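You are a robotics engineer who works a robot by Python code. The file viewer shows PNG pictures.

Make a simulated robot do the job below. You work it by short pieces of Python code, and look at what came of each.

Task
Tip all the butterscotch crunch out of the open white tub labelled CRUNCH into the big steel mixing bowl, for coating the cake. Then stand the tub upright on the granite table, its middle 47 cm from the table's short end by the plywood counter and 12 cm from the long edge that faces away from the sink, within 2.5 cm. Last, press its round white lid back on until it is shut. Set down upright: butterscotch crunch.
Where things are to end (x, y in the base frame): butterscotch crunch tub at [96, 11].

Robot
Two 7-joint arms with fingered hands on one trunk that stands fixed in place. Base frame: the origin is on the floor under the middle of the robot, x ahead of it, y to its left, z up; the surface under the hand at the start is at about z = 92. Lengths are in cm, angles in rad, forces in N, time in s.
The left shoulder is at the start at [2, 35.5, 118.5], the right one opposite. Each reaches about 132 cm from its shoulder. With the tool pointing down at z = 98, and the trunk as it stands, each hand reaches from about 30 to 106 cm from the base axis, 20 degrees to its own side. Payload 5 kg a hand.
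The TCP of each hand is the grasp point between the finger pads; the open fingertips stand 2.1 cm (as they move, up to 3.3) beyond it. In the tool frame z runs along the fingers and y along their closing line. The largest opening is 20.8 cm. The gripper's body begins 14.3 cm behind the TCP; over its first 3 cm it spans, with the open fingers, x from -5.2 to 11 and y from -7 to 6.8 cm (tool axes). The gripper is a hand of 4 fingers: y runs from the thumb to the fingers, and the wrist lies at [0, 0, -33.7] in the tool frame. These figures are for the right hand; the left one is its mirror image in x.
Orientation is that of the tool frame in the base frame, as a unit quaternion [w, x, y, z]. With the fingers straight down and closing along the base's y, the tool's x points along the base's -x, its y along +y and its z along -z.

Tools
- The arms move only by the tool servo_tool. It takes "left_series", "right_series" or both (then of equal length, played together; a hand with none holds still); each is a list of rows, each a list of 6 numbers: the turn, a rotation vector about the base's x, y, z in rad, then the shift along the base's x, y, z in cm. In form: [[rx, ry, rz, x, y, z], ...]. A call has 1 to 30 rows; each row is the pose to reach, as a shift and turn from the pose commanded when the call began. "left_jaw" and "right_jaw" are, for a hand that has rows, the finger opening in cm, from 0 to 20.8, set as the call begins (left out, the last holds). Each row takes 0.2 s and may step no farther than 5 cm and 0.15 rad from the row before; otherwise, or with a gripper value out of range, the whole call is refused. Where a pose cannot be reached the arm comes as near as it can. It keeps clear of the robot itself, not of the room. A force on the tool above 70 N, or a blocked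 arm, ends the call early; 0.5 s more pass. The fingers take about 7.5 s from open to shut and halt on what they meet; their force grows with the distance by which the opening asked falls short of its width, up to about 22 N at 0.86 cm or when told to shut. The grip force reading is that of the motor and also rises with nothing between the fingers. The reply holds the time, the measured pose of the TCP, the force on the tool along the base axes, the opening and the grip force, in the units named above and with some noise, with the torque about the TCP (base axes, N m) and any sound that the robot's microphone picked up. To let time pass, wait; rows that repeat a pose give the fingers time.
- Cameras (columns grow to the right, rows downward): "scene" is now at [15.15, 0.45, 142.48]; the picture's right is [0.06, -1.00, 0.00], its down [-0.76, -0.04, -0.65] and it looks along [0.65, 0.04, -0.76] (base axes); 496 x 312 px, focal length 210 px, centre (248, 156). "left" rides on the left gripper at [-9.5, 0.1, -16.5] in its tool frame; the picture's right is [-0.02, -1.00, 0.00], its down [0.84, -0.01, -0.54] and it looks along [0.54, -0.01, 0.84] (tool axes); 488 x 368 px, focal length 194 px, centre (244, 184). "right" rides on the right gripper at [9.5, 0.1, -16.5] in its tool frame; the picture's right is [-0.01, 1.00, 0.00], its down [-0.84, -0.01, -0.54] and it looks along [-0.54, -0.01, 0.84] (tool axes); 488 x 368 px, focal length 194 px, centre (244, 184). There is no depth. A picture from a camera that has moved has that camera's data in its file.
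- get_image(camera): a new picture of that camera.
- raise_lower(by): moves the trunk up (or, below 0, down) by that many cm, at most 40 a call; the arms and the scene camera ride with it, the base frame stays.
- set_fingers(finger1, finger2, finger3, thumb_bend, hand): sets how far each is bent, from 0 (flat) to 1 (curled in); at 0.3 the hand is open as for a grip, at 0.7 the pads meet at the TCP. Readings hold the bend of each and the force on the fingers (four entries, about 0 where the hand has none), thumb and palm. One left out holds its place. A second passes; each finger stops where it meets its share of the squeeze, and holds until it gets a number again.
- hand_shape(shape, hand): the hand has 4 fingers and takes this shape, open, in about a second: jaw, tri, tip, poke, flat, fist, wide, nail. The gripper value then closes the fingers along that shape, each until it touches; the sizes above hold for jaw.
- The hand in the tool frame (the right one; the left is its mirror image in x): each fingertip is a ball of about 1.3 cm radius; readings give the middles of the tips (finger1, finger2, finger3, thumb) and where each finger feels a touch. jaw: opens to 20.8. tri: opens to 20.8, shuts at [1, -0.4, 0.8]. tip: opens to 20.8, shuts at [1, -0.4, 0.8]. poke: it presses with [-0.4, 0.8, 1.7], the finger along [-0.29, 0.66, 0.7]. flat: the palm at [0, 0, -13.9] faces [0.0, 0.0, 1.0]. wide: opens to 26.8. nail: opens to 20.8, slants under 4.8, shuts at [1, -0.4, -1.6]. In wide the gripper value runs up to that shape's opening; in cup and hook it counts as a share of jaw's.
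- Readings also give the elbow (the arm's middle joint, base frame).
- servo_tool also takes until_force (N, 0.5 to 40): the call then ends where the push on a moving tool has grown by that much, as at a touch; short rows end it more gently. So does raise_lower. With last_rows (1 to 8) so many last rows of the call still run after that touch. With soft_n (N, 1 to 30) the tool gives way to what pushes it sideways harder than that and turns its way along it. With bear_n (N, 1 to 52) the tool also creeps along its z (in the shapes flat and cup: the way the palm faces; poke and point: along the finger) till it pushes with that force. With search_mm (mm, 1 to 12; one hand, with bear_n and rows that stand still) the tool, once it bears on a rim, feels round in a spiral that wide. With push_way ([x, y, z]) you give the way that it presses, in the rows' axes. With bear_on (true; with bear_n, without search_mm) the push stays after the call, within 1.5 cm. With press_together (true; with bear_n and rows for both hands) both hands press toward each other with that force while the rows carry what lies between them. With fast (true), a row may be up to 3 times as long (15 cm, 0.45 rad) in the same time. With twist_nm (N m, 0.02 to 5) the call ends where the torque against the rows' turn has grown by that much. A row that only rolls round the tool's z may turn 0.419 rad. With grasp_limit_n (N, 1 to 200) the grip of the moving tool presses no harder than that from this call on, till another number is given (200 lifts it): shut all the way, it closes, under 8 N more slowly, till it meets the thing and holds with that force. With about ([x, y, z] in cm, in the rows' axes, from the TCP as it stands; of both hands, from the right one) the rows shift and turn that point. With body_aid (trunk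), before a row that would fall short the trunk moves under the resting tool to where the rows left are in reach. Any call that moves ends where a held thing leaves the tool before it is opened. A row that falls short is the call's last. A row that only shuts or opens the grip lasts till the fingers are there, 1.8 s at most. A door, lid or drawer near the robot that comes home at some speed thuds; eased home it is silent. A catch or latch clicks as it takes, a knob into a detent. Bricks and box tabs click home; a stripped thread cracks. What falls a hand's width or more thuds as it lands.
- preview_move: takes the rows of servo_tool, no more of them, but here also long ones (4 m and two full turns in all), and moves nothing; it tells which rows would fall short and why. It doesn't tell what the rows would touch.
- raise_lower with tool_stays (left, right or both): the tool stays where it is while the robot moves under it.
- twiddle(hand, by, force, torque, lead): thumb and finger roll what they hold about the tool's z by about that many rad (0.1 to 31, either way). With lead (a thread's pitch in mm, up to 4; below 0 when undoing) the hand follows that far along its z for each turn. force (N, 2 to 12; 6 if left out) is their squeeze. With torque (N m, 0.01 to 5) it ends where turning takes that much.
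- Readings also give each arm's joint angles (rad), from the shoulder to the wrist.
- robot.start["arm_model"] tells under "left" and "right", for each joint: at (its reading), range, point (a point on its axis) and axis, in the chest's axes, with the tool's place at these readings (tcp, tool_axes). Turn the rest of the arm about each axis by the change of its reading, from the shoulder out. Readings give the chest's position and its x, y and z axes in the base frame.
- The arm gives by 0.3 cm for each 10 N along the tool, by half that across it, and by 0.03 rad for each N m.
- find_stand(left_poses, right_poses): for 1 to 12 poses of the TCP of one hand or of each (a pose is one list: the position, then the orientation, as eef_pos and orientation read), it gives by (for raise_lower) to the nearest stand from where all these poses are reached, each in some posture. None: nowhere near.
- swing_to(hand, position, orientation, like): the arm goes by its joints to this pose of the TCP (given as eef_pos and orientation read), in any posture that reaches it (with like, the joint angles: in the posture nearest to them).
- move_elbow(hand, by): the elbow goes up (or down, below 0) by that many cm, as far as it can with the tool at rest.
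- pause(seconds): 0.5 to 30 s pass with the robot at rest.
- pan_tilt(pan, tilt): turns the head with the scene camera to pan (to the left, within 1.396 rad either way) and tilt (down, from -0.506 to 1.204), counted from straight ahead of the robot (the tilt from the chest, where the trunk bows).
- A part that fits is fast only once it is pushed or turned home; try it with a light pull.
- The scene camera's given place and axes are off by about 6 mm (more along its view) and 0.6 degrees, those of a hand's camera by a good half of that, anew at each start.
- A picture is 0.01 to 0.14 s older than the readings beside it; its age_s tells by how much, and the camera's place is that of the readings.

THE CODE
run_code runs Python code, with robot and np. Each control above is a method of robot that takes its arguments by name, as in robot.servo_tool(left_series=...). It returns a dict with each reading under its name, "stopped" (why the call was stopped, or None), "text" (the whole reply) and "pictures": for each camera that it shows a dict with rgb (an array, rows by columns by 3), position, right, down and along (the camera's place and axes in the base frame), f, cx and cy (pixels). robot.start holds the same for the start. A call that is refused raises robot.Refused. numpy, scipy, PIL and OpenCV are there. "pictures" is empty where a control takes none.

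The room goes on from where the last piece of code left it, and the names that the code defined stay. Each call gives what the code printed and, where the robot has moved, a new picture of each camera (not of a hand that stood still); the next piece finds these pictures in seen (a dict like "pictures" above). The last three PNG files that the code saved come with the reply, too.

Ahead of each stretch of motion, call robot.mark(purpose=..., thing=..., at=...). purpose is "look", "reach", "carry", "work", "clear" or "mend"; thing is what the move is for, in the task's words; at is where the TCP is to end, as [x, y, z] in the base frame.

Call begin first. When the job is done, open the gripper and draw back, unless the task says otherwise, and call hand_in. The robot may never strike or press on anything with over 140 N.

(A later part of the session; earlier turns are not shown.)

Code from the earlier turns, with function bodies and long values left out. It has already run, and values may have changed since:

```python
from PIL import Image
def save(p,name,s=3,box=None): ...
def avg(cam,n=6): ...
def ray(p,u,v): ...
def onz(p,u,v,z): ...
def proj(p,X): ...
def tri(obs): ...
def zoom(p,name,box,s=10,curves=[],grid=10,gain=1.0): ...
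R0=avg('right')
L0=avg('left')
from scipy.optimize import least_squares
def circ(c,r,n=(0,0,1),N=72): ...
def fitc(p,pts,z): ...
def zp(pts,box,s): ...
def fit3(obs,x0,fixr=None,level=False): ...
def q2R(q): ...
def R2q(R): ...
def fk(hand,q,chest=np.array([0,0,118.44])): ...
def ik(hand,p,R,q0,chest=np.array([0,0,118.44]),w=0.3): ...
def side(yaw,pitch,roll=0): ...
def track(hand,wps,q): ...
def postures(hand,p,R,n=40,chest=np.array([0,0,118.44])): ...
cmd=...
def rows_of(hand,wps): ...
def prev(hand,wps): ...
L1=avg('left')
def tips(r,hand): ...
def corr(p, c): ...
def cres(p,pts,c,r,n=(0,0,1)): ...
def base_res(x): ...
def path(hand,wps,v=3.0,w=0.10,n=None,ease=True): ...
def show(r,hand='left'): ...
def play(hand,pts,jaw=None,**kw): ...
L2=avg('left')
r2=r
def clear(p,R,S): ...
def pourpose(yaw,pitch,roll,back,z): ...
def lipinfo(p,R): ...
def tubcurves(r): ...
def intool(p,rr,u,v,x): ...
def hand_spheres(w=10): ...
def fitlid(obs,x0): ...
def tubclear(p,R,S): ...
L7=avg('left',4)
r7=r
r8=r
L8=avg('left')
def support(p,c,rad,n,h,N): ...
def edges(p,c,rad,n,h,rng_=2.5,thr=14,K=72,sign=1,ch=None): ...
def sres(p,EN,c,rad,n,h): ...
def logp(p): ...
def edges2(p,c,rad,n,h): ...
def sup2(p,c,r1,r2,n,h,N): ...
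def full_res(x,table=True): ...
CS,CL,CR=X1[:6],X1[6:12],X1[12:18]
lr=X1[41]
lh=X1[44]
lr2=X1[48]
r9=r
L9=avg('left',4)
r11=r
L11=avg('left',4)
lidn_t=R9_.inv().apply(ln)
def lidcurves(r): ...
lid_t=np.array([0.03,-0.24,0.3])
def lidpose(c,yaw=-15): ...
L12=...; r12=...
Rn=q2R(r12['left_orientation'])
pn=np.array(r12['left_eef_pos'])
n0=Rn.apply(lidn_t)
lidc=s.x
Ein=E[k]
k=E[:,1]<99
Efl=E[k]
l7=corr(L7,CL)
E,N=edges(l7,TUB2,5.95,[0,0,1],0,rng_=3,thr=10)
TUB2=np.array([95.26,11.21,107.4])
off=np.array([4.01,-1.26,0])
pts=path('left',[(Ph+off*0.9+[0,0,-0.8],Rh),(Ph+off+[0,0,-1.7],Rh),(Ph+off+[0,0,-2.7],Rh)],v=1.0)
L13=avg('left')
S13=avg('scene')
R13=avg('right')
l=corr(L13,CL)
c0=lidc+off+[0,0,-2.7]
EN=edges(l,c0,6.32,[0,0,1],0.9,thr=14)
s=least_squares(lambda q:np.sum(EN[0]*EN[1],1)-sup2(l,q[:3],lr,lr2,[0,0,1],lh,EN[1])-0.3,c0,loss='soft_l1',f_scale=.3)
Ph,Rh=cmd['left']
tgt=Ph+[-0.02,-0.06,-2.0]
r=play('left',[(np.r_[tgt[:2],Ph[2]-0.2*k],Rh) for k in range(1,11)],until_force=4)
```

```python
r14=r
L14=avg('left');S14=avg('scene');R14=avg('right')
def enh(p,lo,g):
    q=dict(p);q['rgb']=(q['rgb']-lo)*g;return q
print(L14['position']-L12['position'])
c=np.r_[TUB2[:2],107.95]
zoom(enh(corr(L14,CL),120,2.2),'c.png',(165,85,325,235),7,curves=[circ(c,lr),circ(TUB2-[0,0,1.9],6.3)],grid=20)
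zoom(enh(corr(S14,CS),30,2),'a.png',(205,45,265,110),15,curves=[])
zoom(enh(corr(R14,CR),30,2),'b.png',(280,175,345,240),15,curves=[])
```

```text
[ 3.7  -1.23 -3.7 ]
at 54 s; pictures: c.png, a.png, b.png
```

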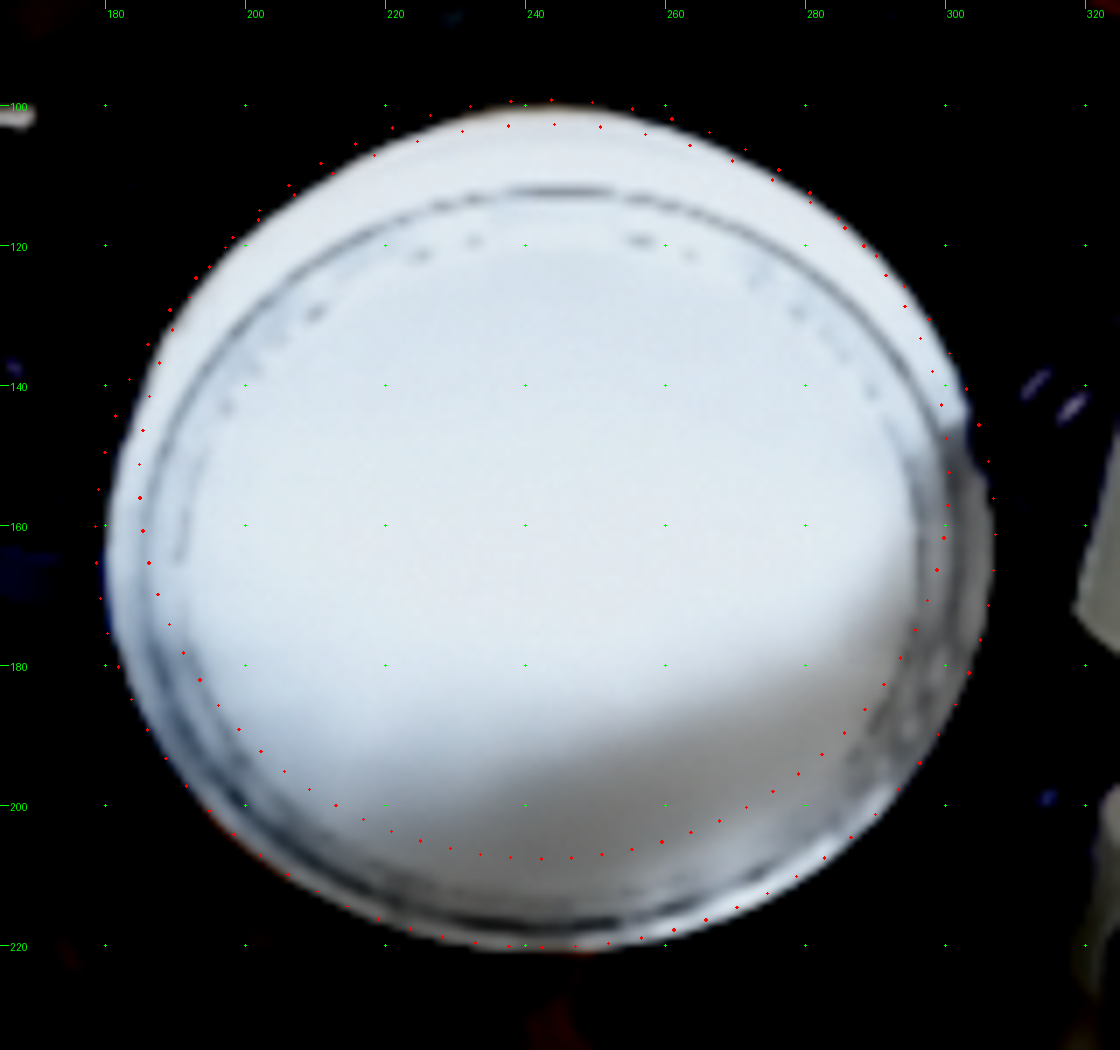

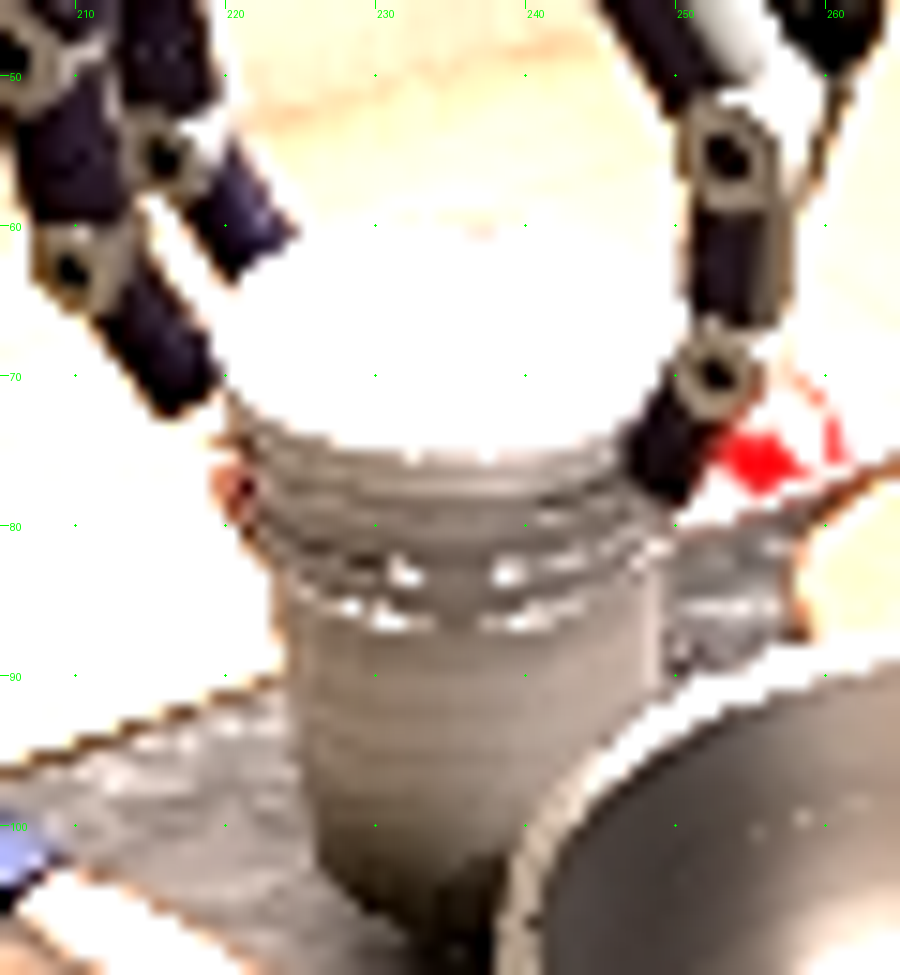

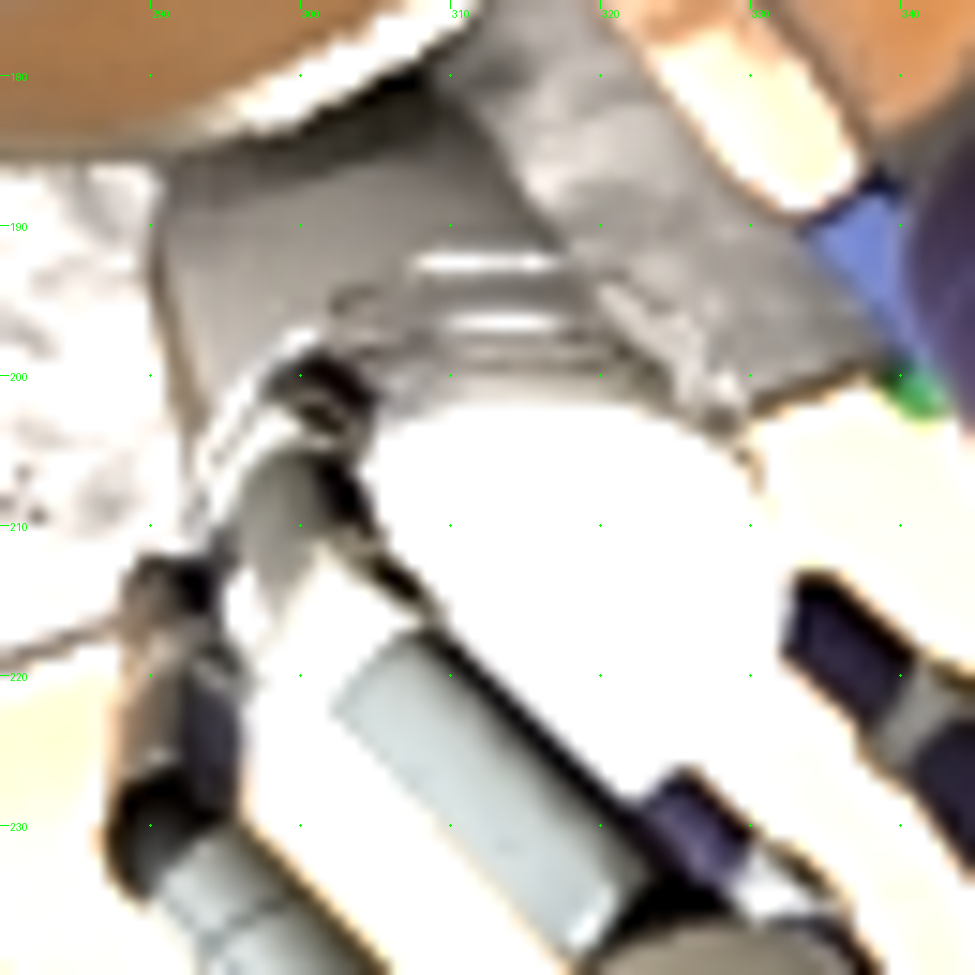

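```python
r=robot.servo_tool(left_series=[[0,0,0,0,0,0]]*7,bear_n=22,push_way=[0,0,-1],grasp_limit_n=22);show(r);r15=r
print([l for l in r['text'].split('\n') if not l.startswith(('left_','right_','chest','head','trunk'))])
```

```text
stopped None t 55.5
  eef_pos [95.33, 11.31, 108.01]
  orientation [0.028, 0.129, 0.991, -0.012]
  contact_force [4.7, -0.5, 22.1]
  moment [-0.49, 0.35, 0.07]
  gripper_width 10.96
  finger_force 21.7
  finger forces [19.5, 18.1, 23.3, 0.0, 14.4, 0.1]
  fingertips [[-2.92, 6.61, 0.87], [2.92, 6.44, 0.79], [2.86, -6.94, 0.8], [-2.89, -6.9, 0.78]]
  joint angles [1.717, 0.028, -1.412, 0.571, 1.513, -1.721, 1.861]
  elbow [52.39, 33.27, 131.82]
  * left_mean force [2.74, -0.01, 15.95]
  * left_touch [[-2.71, 5.72, 0.88], [2.64, 5.53, 0.77], [2.7, -6.14, 0.71], [-2.58, -5.89, 0.71]]
  * right_mean force [0.05, -0.04, -0.2]
  * left joints allow a turn about the tool's z of [4.887, -1.047]
  * heard snap
['time_s: 55.5', "left joints allow a turn about the tool's z of: [4.887, -1.047]", 'heard: snap']
at 56 s; pictures: scene, left
```

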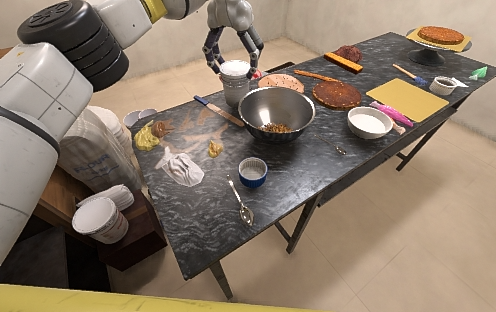

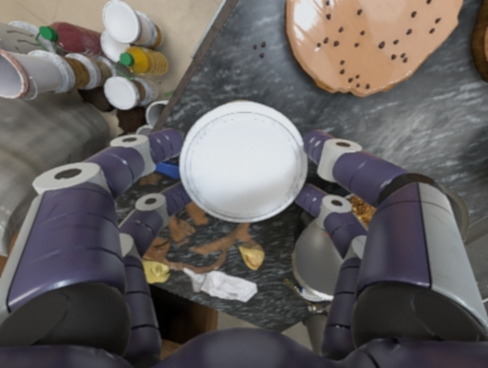

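```python
S15=avg('scene');R15=avg('right');L15=avg('left')
print(L15['position']-L14['position'])
robot.mark(purpose='work',thing='round white lid',at=[95.3,11.3,108.8])
r=robot.servo_tool(left_series=[[0,0,0,0,0,0.3*k] for k in range(1,5)]);show(r);r16=r
S16=avg('scene');R16=avg('right');L16=avg('left')
def pair(ps,name,box,s,g=1.4):
    ims=[]
    for p in ps:
        zoom(p,'t.bmp',box,s,gain=g);ims.append(np.array(Image.open('t.bmp')))
    Image.fromarray(np.hstack(ims)).save(name)
pair([S14,S15,S16],'a.png',(212,52,258,110),11)
pair([R14,R15,R16],'b.png',(284,175,340,238),9)
```

```text
[ 0.07  0.26 -0.34]
stopped None t 56.8
  eef_pos [95.34, 11.12, 108.09]
  orientation [0.027, 0.13, 0.991, -0.008]
  contact_force [-1.2, -0.2, 1.1]
  moment [-0.13, 0.17, 0.02]
  gripper_width 10.97
  finger_force 22.0
  finger forces [18.4, 18.0, 24.2, 0.0, 14.0, 0.0]
  fingertips [[-2.92, 6.61, 0.87], [2.92, 6.44, 0.79], [2.86, -6.94, 0.8], [-2.89, -6.9, 0.78]]
  joint angles [1.721, 0.016, -1.412, 0.555, 1.506, -1.728, 1.852]
  elbow [52.5, 32.77, 132.01]
  * left_touch [[-2.69, 5.69, 0.77], [2.57, 5.48, 0.77], [2.7, -6.14, 0.87], [-2.62, -5.99, 0.87]]
  * left joints allow a turn about the tool's z of [4.712, -1.047]
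at 57 s; pictures: scene, a.png, b.png
```

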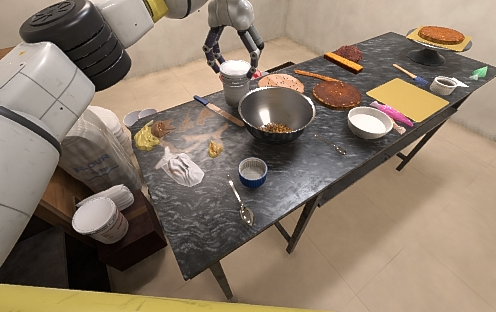

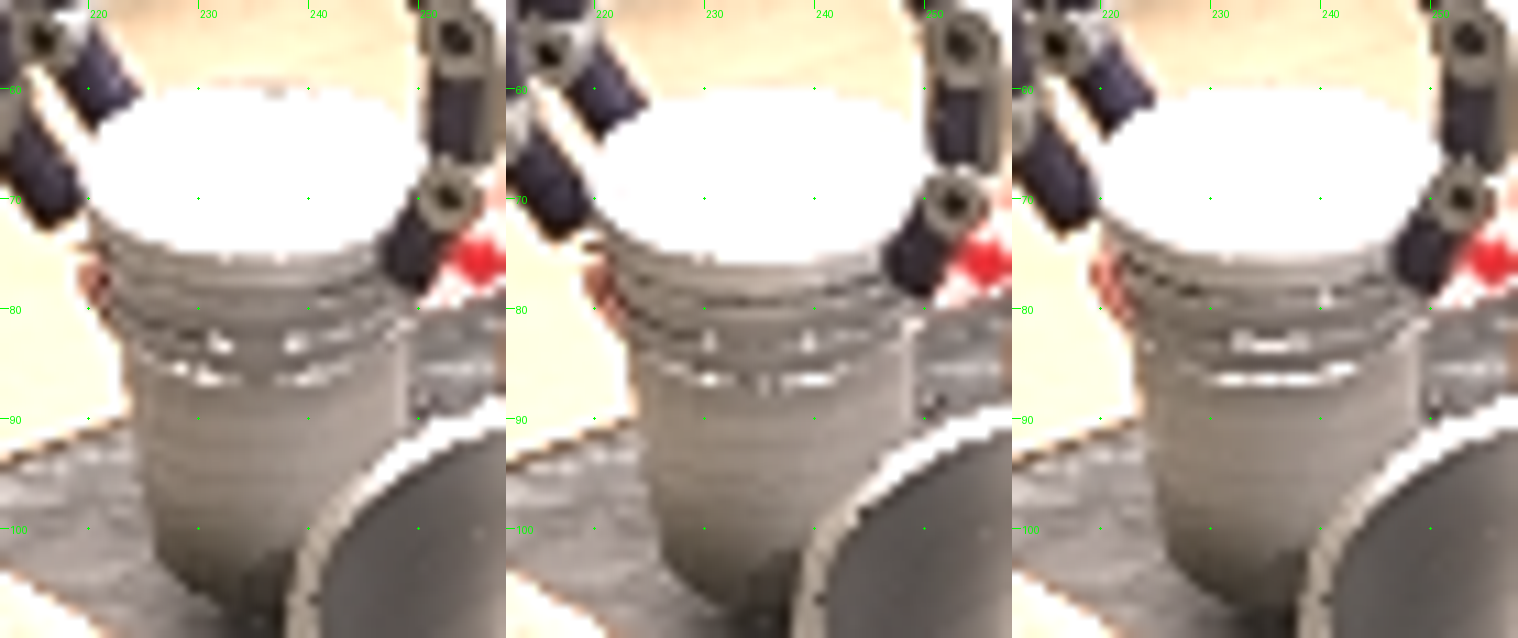

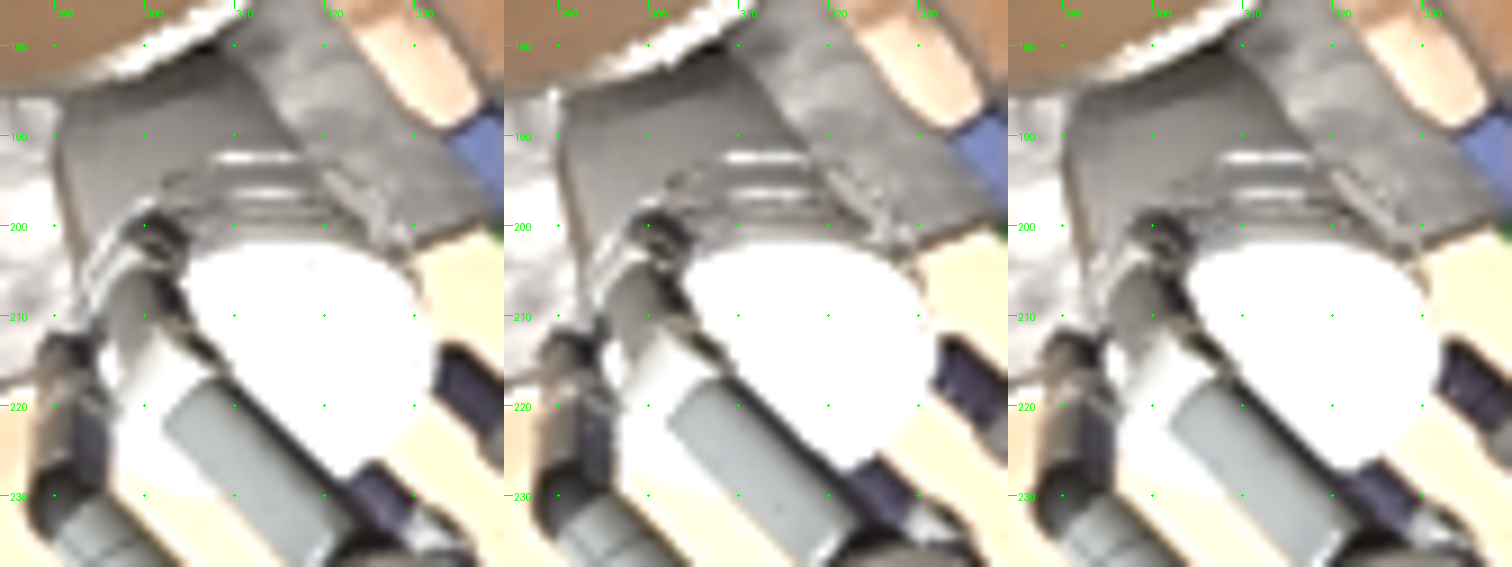

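```python
r=robot.servo_tool(left_series=[[0,0,0,0,0,0.35*k] for k in range(1,4)]);show(r);r17=r
S17=avg('scene');R17=avg('right');L17=avg('left')
pair([S15,S16,S17],'a.png',(212,52,258,112),11,1.0)
pair([L14,L16,L17],'b.png',(215,90,275,125),8,1.0)
```

```text
stopped None t 57.8
  eef_pos [95.28, 11.31, 109.13]
  orientation [0.03, 0.13, 0.991, -0.004]
  contact_force [0.2, -0.9, -0.5]
  moment [0.04, 0.03, 0.0]
  gripper_width 10.97
  finger_force 22.1
  finger forces [18.6, 17.6, 23.4, 0.1, 13.3, 0.0]
  fingertips [[-2.92, 6.61, 0.87], [2.92, 6.44, 0.79], [2.86, -6.94, 0.8], [-3.01, -6.94, 0.8]]
  joint angles [1.73, 0.019, -1.408, 0.565, 1.501, -1.737, 1.859]
  elbow [52.58, 33.03, 132.59]
  * left_touch [[-2.59, 5.72, 0.85], [2.58, 5.48, 0.92], [2.7, -6.07, 0.81], [-2.57, -5.95, 0.84]]
  * left joints allow a turn about the tool's z of [4.712, -1.047]
at 58 s; pictures: scene, left, a.png, b.png
```

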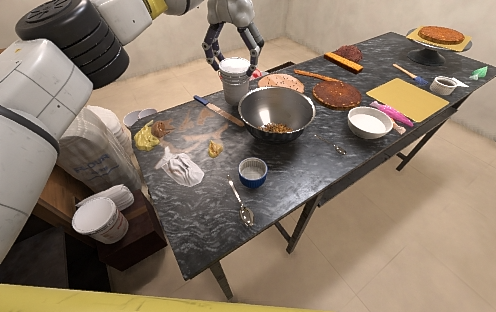

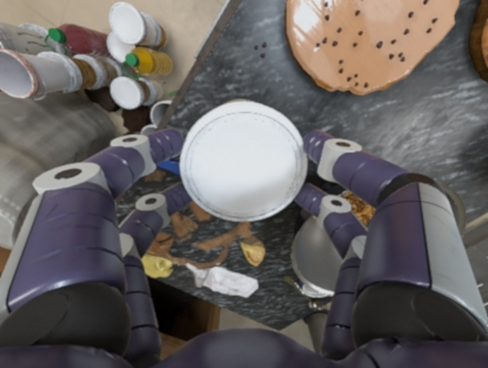

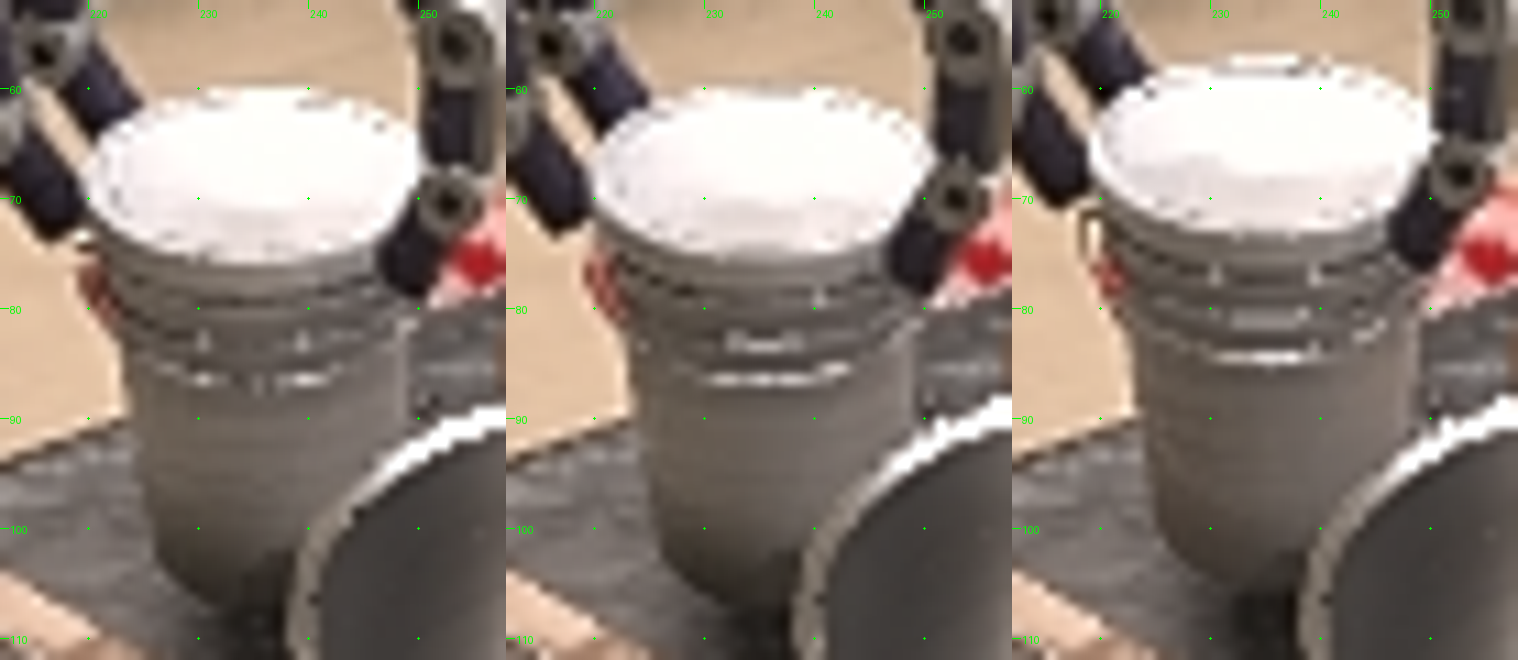

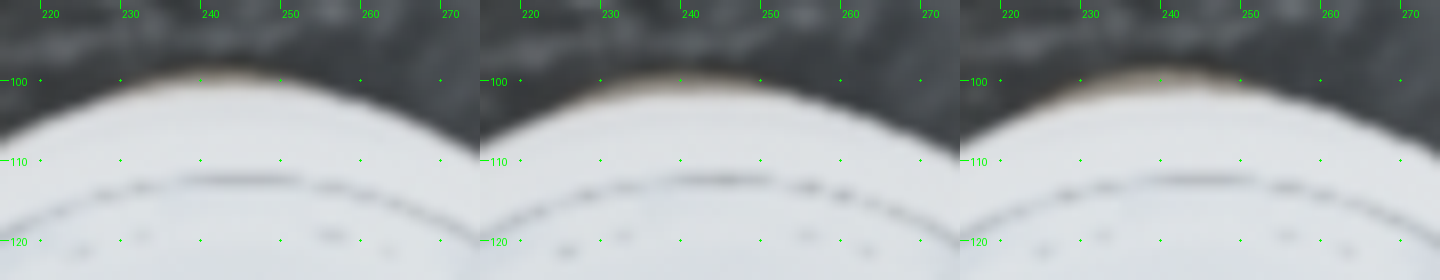

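```python
robot.mark(purpose='carry',thing='butterscotch crunch tub',at=[95.3,11.3,108.05])
r=robot.servo_tool(left_series=[[0,0,0,0,0,-0.25*k] for k in range(1,8)],until_force=3);show(r)
if r['stopped'] and r['left_eef_pos'][2]<108.4:
    robot.mark(purpose='clear',thing='butterscotch crunch tub',at=[76,26,124])
    r=robot.servo_tool(left_series=[[0,0,0,0,0,0]],left_jaw=17);show(r)
cmd['left']=(np.array(r['left_eef_pos']),Rh)
P0=cmd['left'][0]
Wout=[(P0+[-0.8,0.2,3.2],side(-15,85)),(P0+[-6,3.5,9],side(-15,81)),(np.array([76,26,124.]),side(-15,76))]
print(prev('left',path('left',Wout,v=2.4))['text'])
```

```text
stopped stopped in row 6 (left hand): the force on the tool changed by as much as was asked; the commanded pose now lies on the row's line, as far along as the tool got t 59.5
  eef_pos [95.27, 11.28, 108.2]
  orientation [0.03, 0.131, 0.991, -0.004]
  contact_force [0.1, 0.0, 0.8]
  moment [0.06, -0.01, 0.04]
  gripper_width 10.96
  finger_force 22.1
  finger forces [18.8, 17.8, 23.2, 0.0, 13.5, 0.0]
  fingertips [[-2.92, 6.61, 0.87], [2.92, 6.44, 0.79], [2.86, -6.94, 0.8], [-3.01, -6.94, 0.8]]
  joint angles [1.717, 0.023, -1.405, 0.574, 1.494, -1.731, 1.862]
  elbow [52.4, 33.02, 132.0]
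  * left_touch [[-2.68, 5.73, 0.79], [2.6, 5.49, 0.82], [2.65, -6.08, 0.81], [-2.57, -5.96, 0.87]]
  * left joints allow a turn about the tool's z of [4.712, -1.047]
  * stopped in row 6 (left hand) the force on the tool changed by as much as was asked; the commanded pose now lies on the row's line, as far along as the tool got
stopped None t 61.0
  eef_pos [95.28, 11.28, 108.18]
  orientation [0.03, 0.13, 0.991, -0.004]
  contact_force [0.1, -0.9, -1.0]
  moment [-0.01, 0.0, 0.01]
  gripper_width 17.08
  finger_force 0.0
  finger forces [0.0, 0.0, 0.0, 0.1, 0.0, 0.0]
  fingertips [[-2.91, 9.8, 0.86], [2.88, 9.8, 0.96], [2.88, -9.8, 0.92], [-3.06, -9.74, 0.89]]
  joint angles [1.717, 0.023, -1.405, 0.574, 1.492, -1.73, 1.862]
  elbow [52.4, 33.02, 132.0]
  * left_mean force [0.08, 0.2, 0.18]
  * right_mean force [0.06, -0.08, 0.07]
  * left joints allow a turn about the tool's z of [4.712, -1.047]
every row is in reach
left fingertips at the last pose, as now bent (base frame): [[81.5, 34.7, 123.8], [76.1, 36.2, 122.4], [71.0, 17.3, 122.4], [76.5, 15.8, 123.8]]
at 61 s; pictures: scene, left
```

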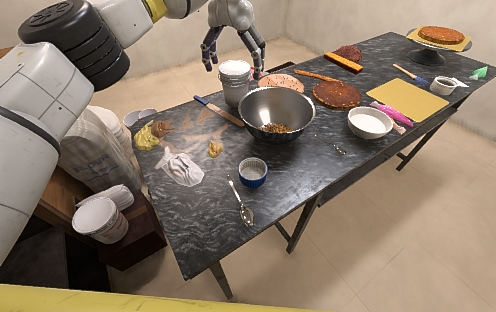

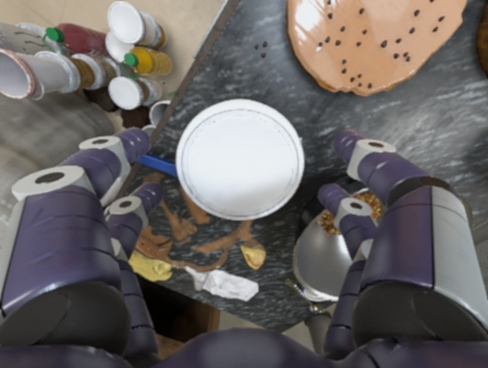

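```python
L18=avg('left',4)
r=play('left',path('left',Wout,v=2.4));show(r)
L19=avg('left');S19=avg('scene');R19=avg('right')
l=corr(L18,CL);c0=np.array([95.2,11.4,107.7])
EN=edges(l,c0,6.32,[0,0,1],0.9,thr=14,rng_=3)
s=least_squares(lambda q:np.sum(EN[0]*EN[1],1)-sup2(l,q[:3],lr,lr2,[0,0,1],lh,EN[1])-0.3,c0,loss='soft_l1',f_scale=.3);print('lid',s.x)
l_,r_=corr(L1,CL),corr(R0,CR);zt=92.25
E=[onz(l_,185+u/4,v/4,zt) for u,v in [(440,20),(330,245),(255,390),(110,665),(20,840)]]+[onz(r_,225+u/6,90+v/6,zt) for u,v in [(720,712),(320,852)]]+[onz(corr(L12,CL),150+u/6,30+v/6,zt) for u,v in [(272,5),(100,305)]]
E2=[onz(l_,185+u/4,v/4,zt) for u,v in [(130,1045),(360,1158)]]+[onz(corr(L0,CL),u/3,v/3,zt) for u,v in [(1132,10),(1232,400)]]
for nm,EE in (('long edge',E),('long edge near',E[-2:]),('short end',E2)):
    A=np.array(EE)[:,:2];c=A.mean(0);n=np.linalg.svd(A-c)[2][1];print(nm,abs((s.x[:2]-c)@n))
zoom(corr(S19,CS),'a.png',(120,40,400,240),5,grid=0,curves=[circ([96,11,92.25],5.0)])
zoom(R19,'b.png',(130,0,440,260),4,grid=0)
zoom(L19,'c.png',(150,0,488,260),4,grid=0)
```

```text
stopped None t 64.4
  eef_pos [76.03, 26.07, 123.99]
  orientation [0.126, 0.129, 0.983, -0.017]
  contact_force [0.6, 0.2, -0.6]
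  moment [-0.06, -0.02, 0.0]
  gripper_width 17.09
  finger_force 0.1
  finger forces [0.1, 0.0, 0.1, 0.0, 0.0, 0.0]
  fingertips [[-2.91, 9.8, 0.86], [2.88, 9.8, 0.96], [2.88, -9.8, 0.92], [-3.06, -9.74, 0.89]]
  joint angles [1.855, 0.642, -1.314, 1.595, 1.649, -1.796, 2.29]
  elbow [42.73, 63.11, 136.6]
  * left joints allow a turn about the tool's z of [5.236, -0.698]
lid [ 95.323  11.53  107.84 ]
long edge 11.34956707277939
long edge near 11.669323301479942
short end 46.67949545204174
at 64 s; pictures: scene, left, a.png, b.png, c.png
```

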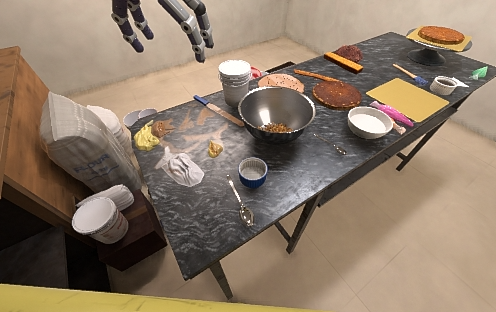

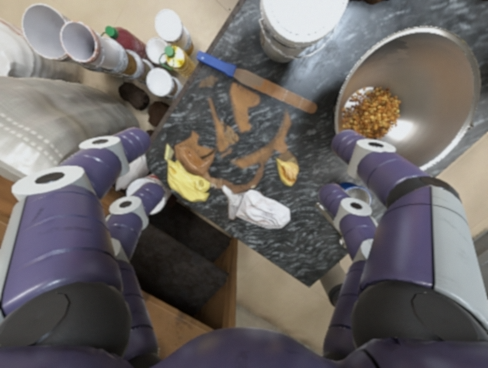

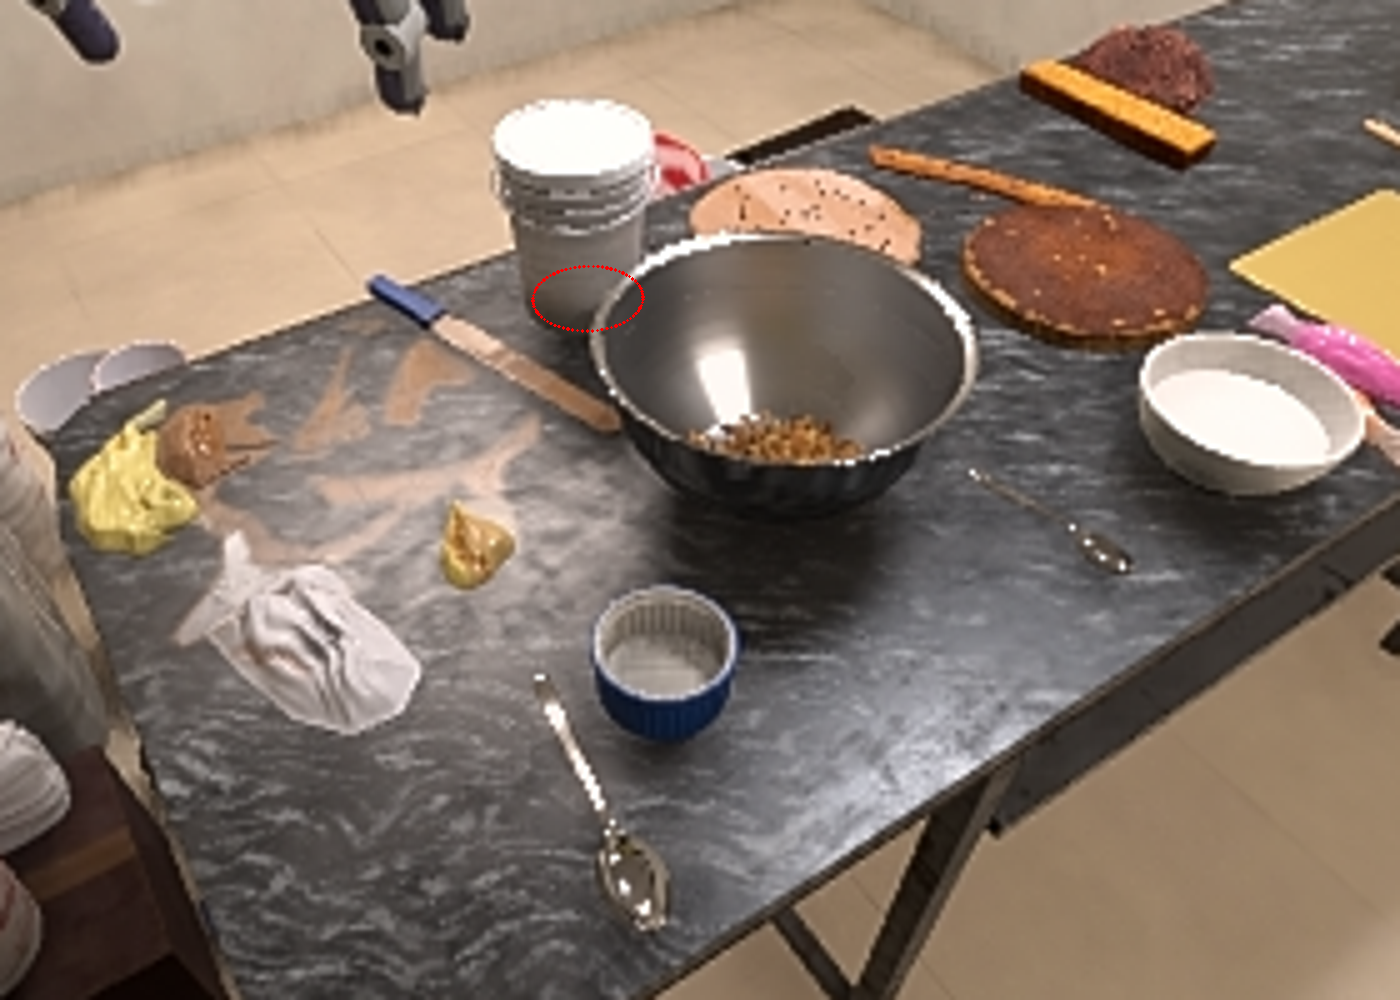

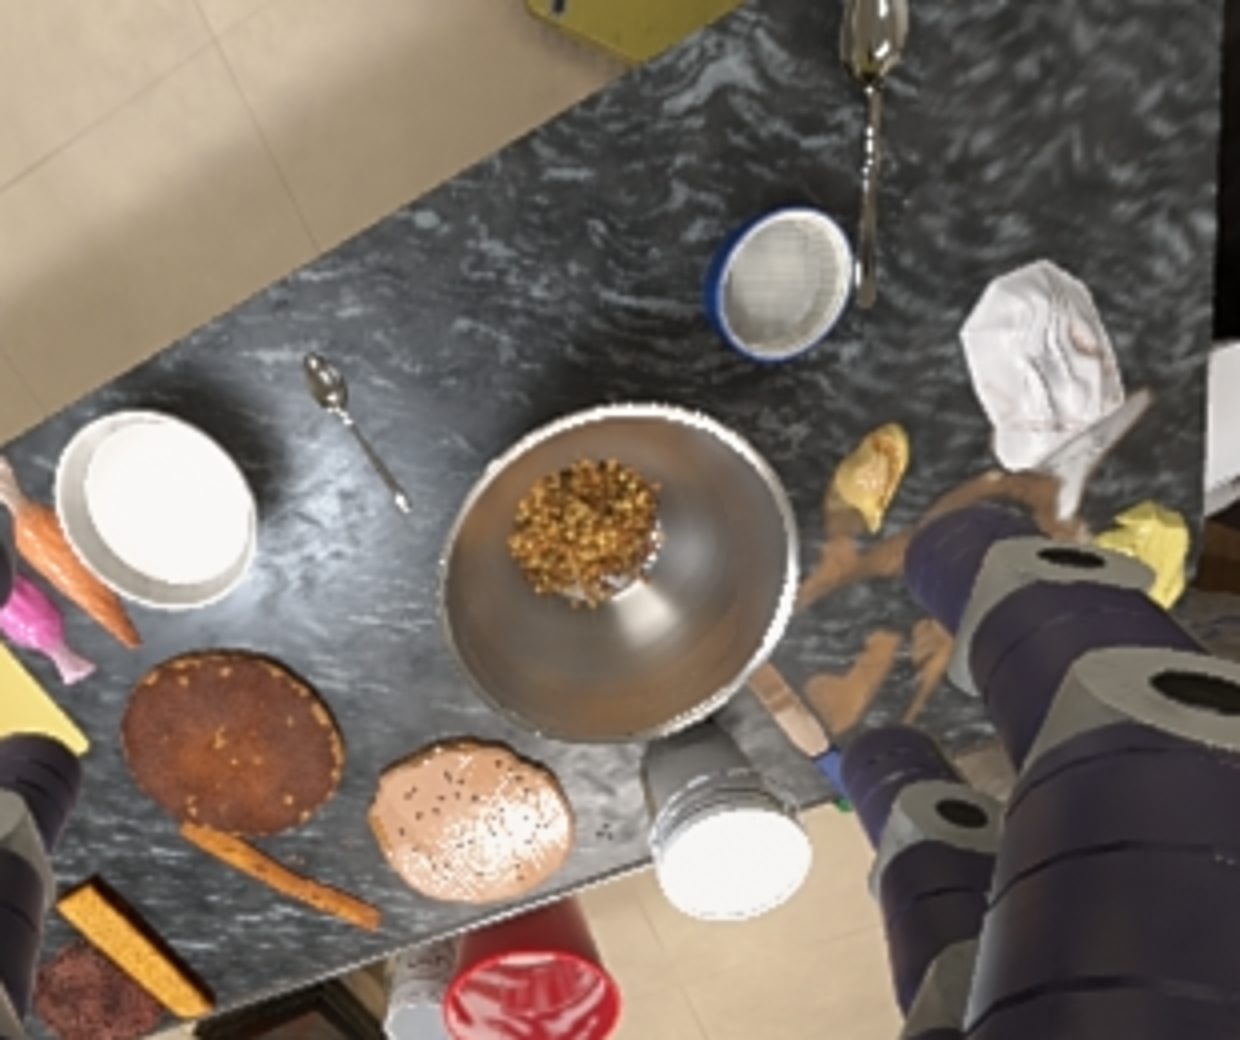

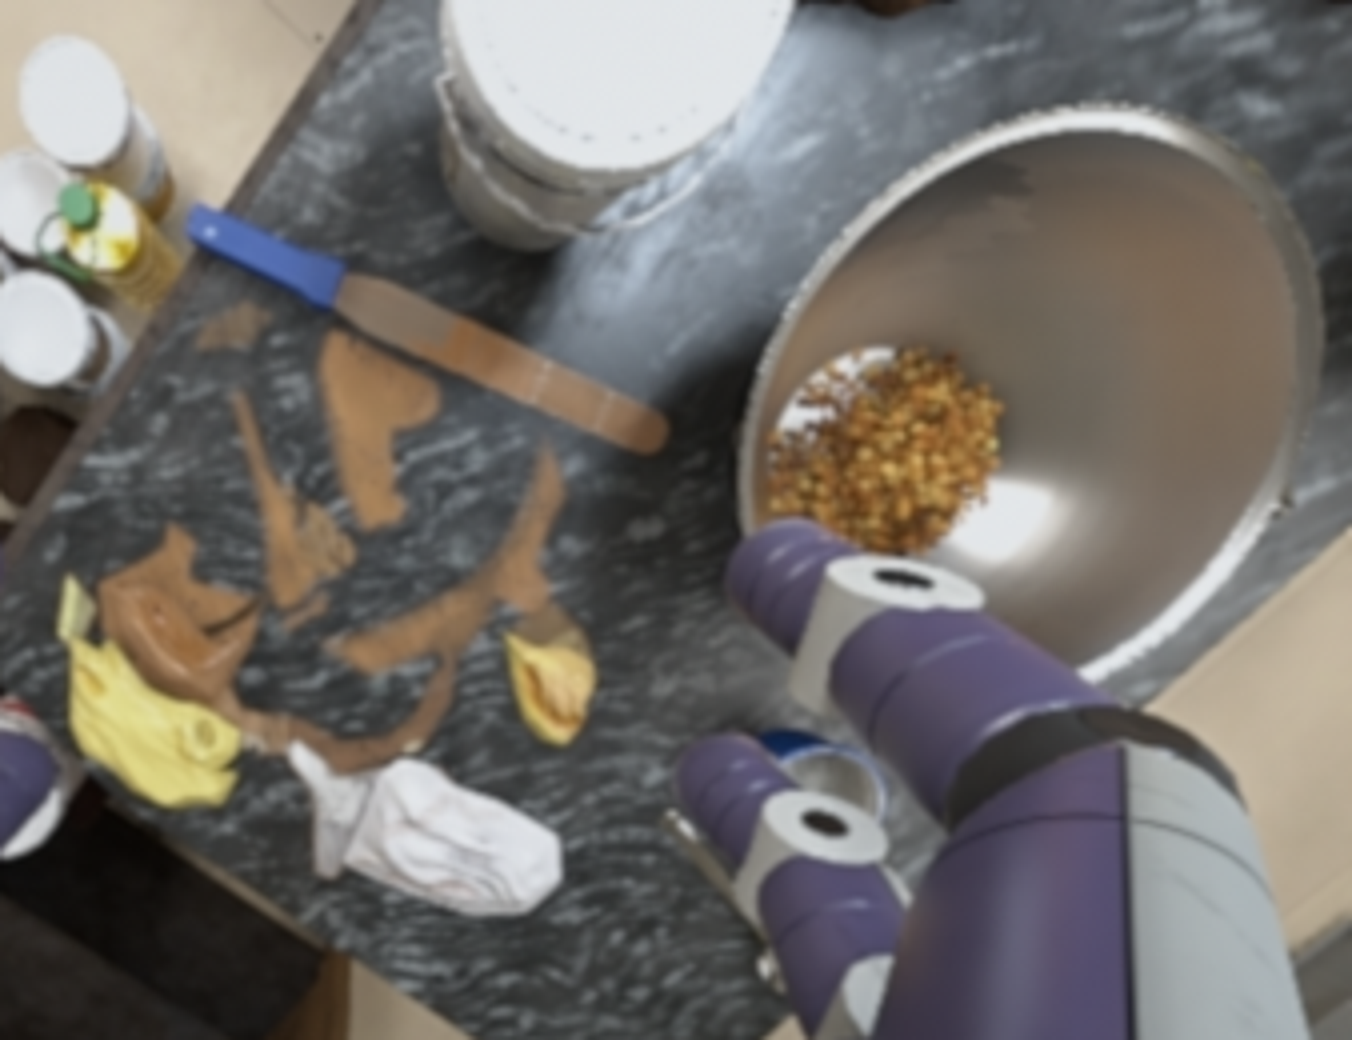

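Request:
hand_in()

```text
Handed in.
```

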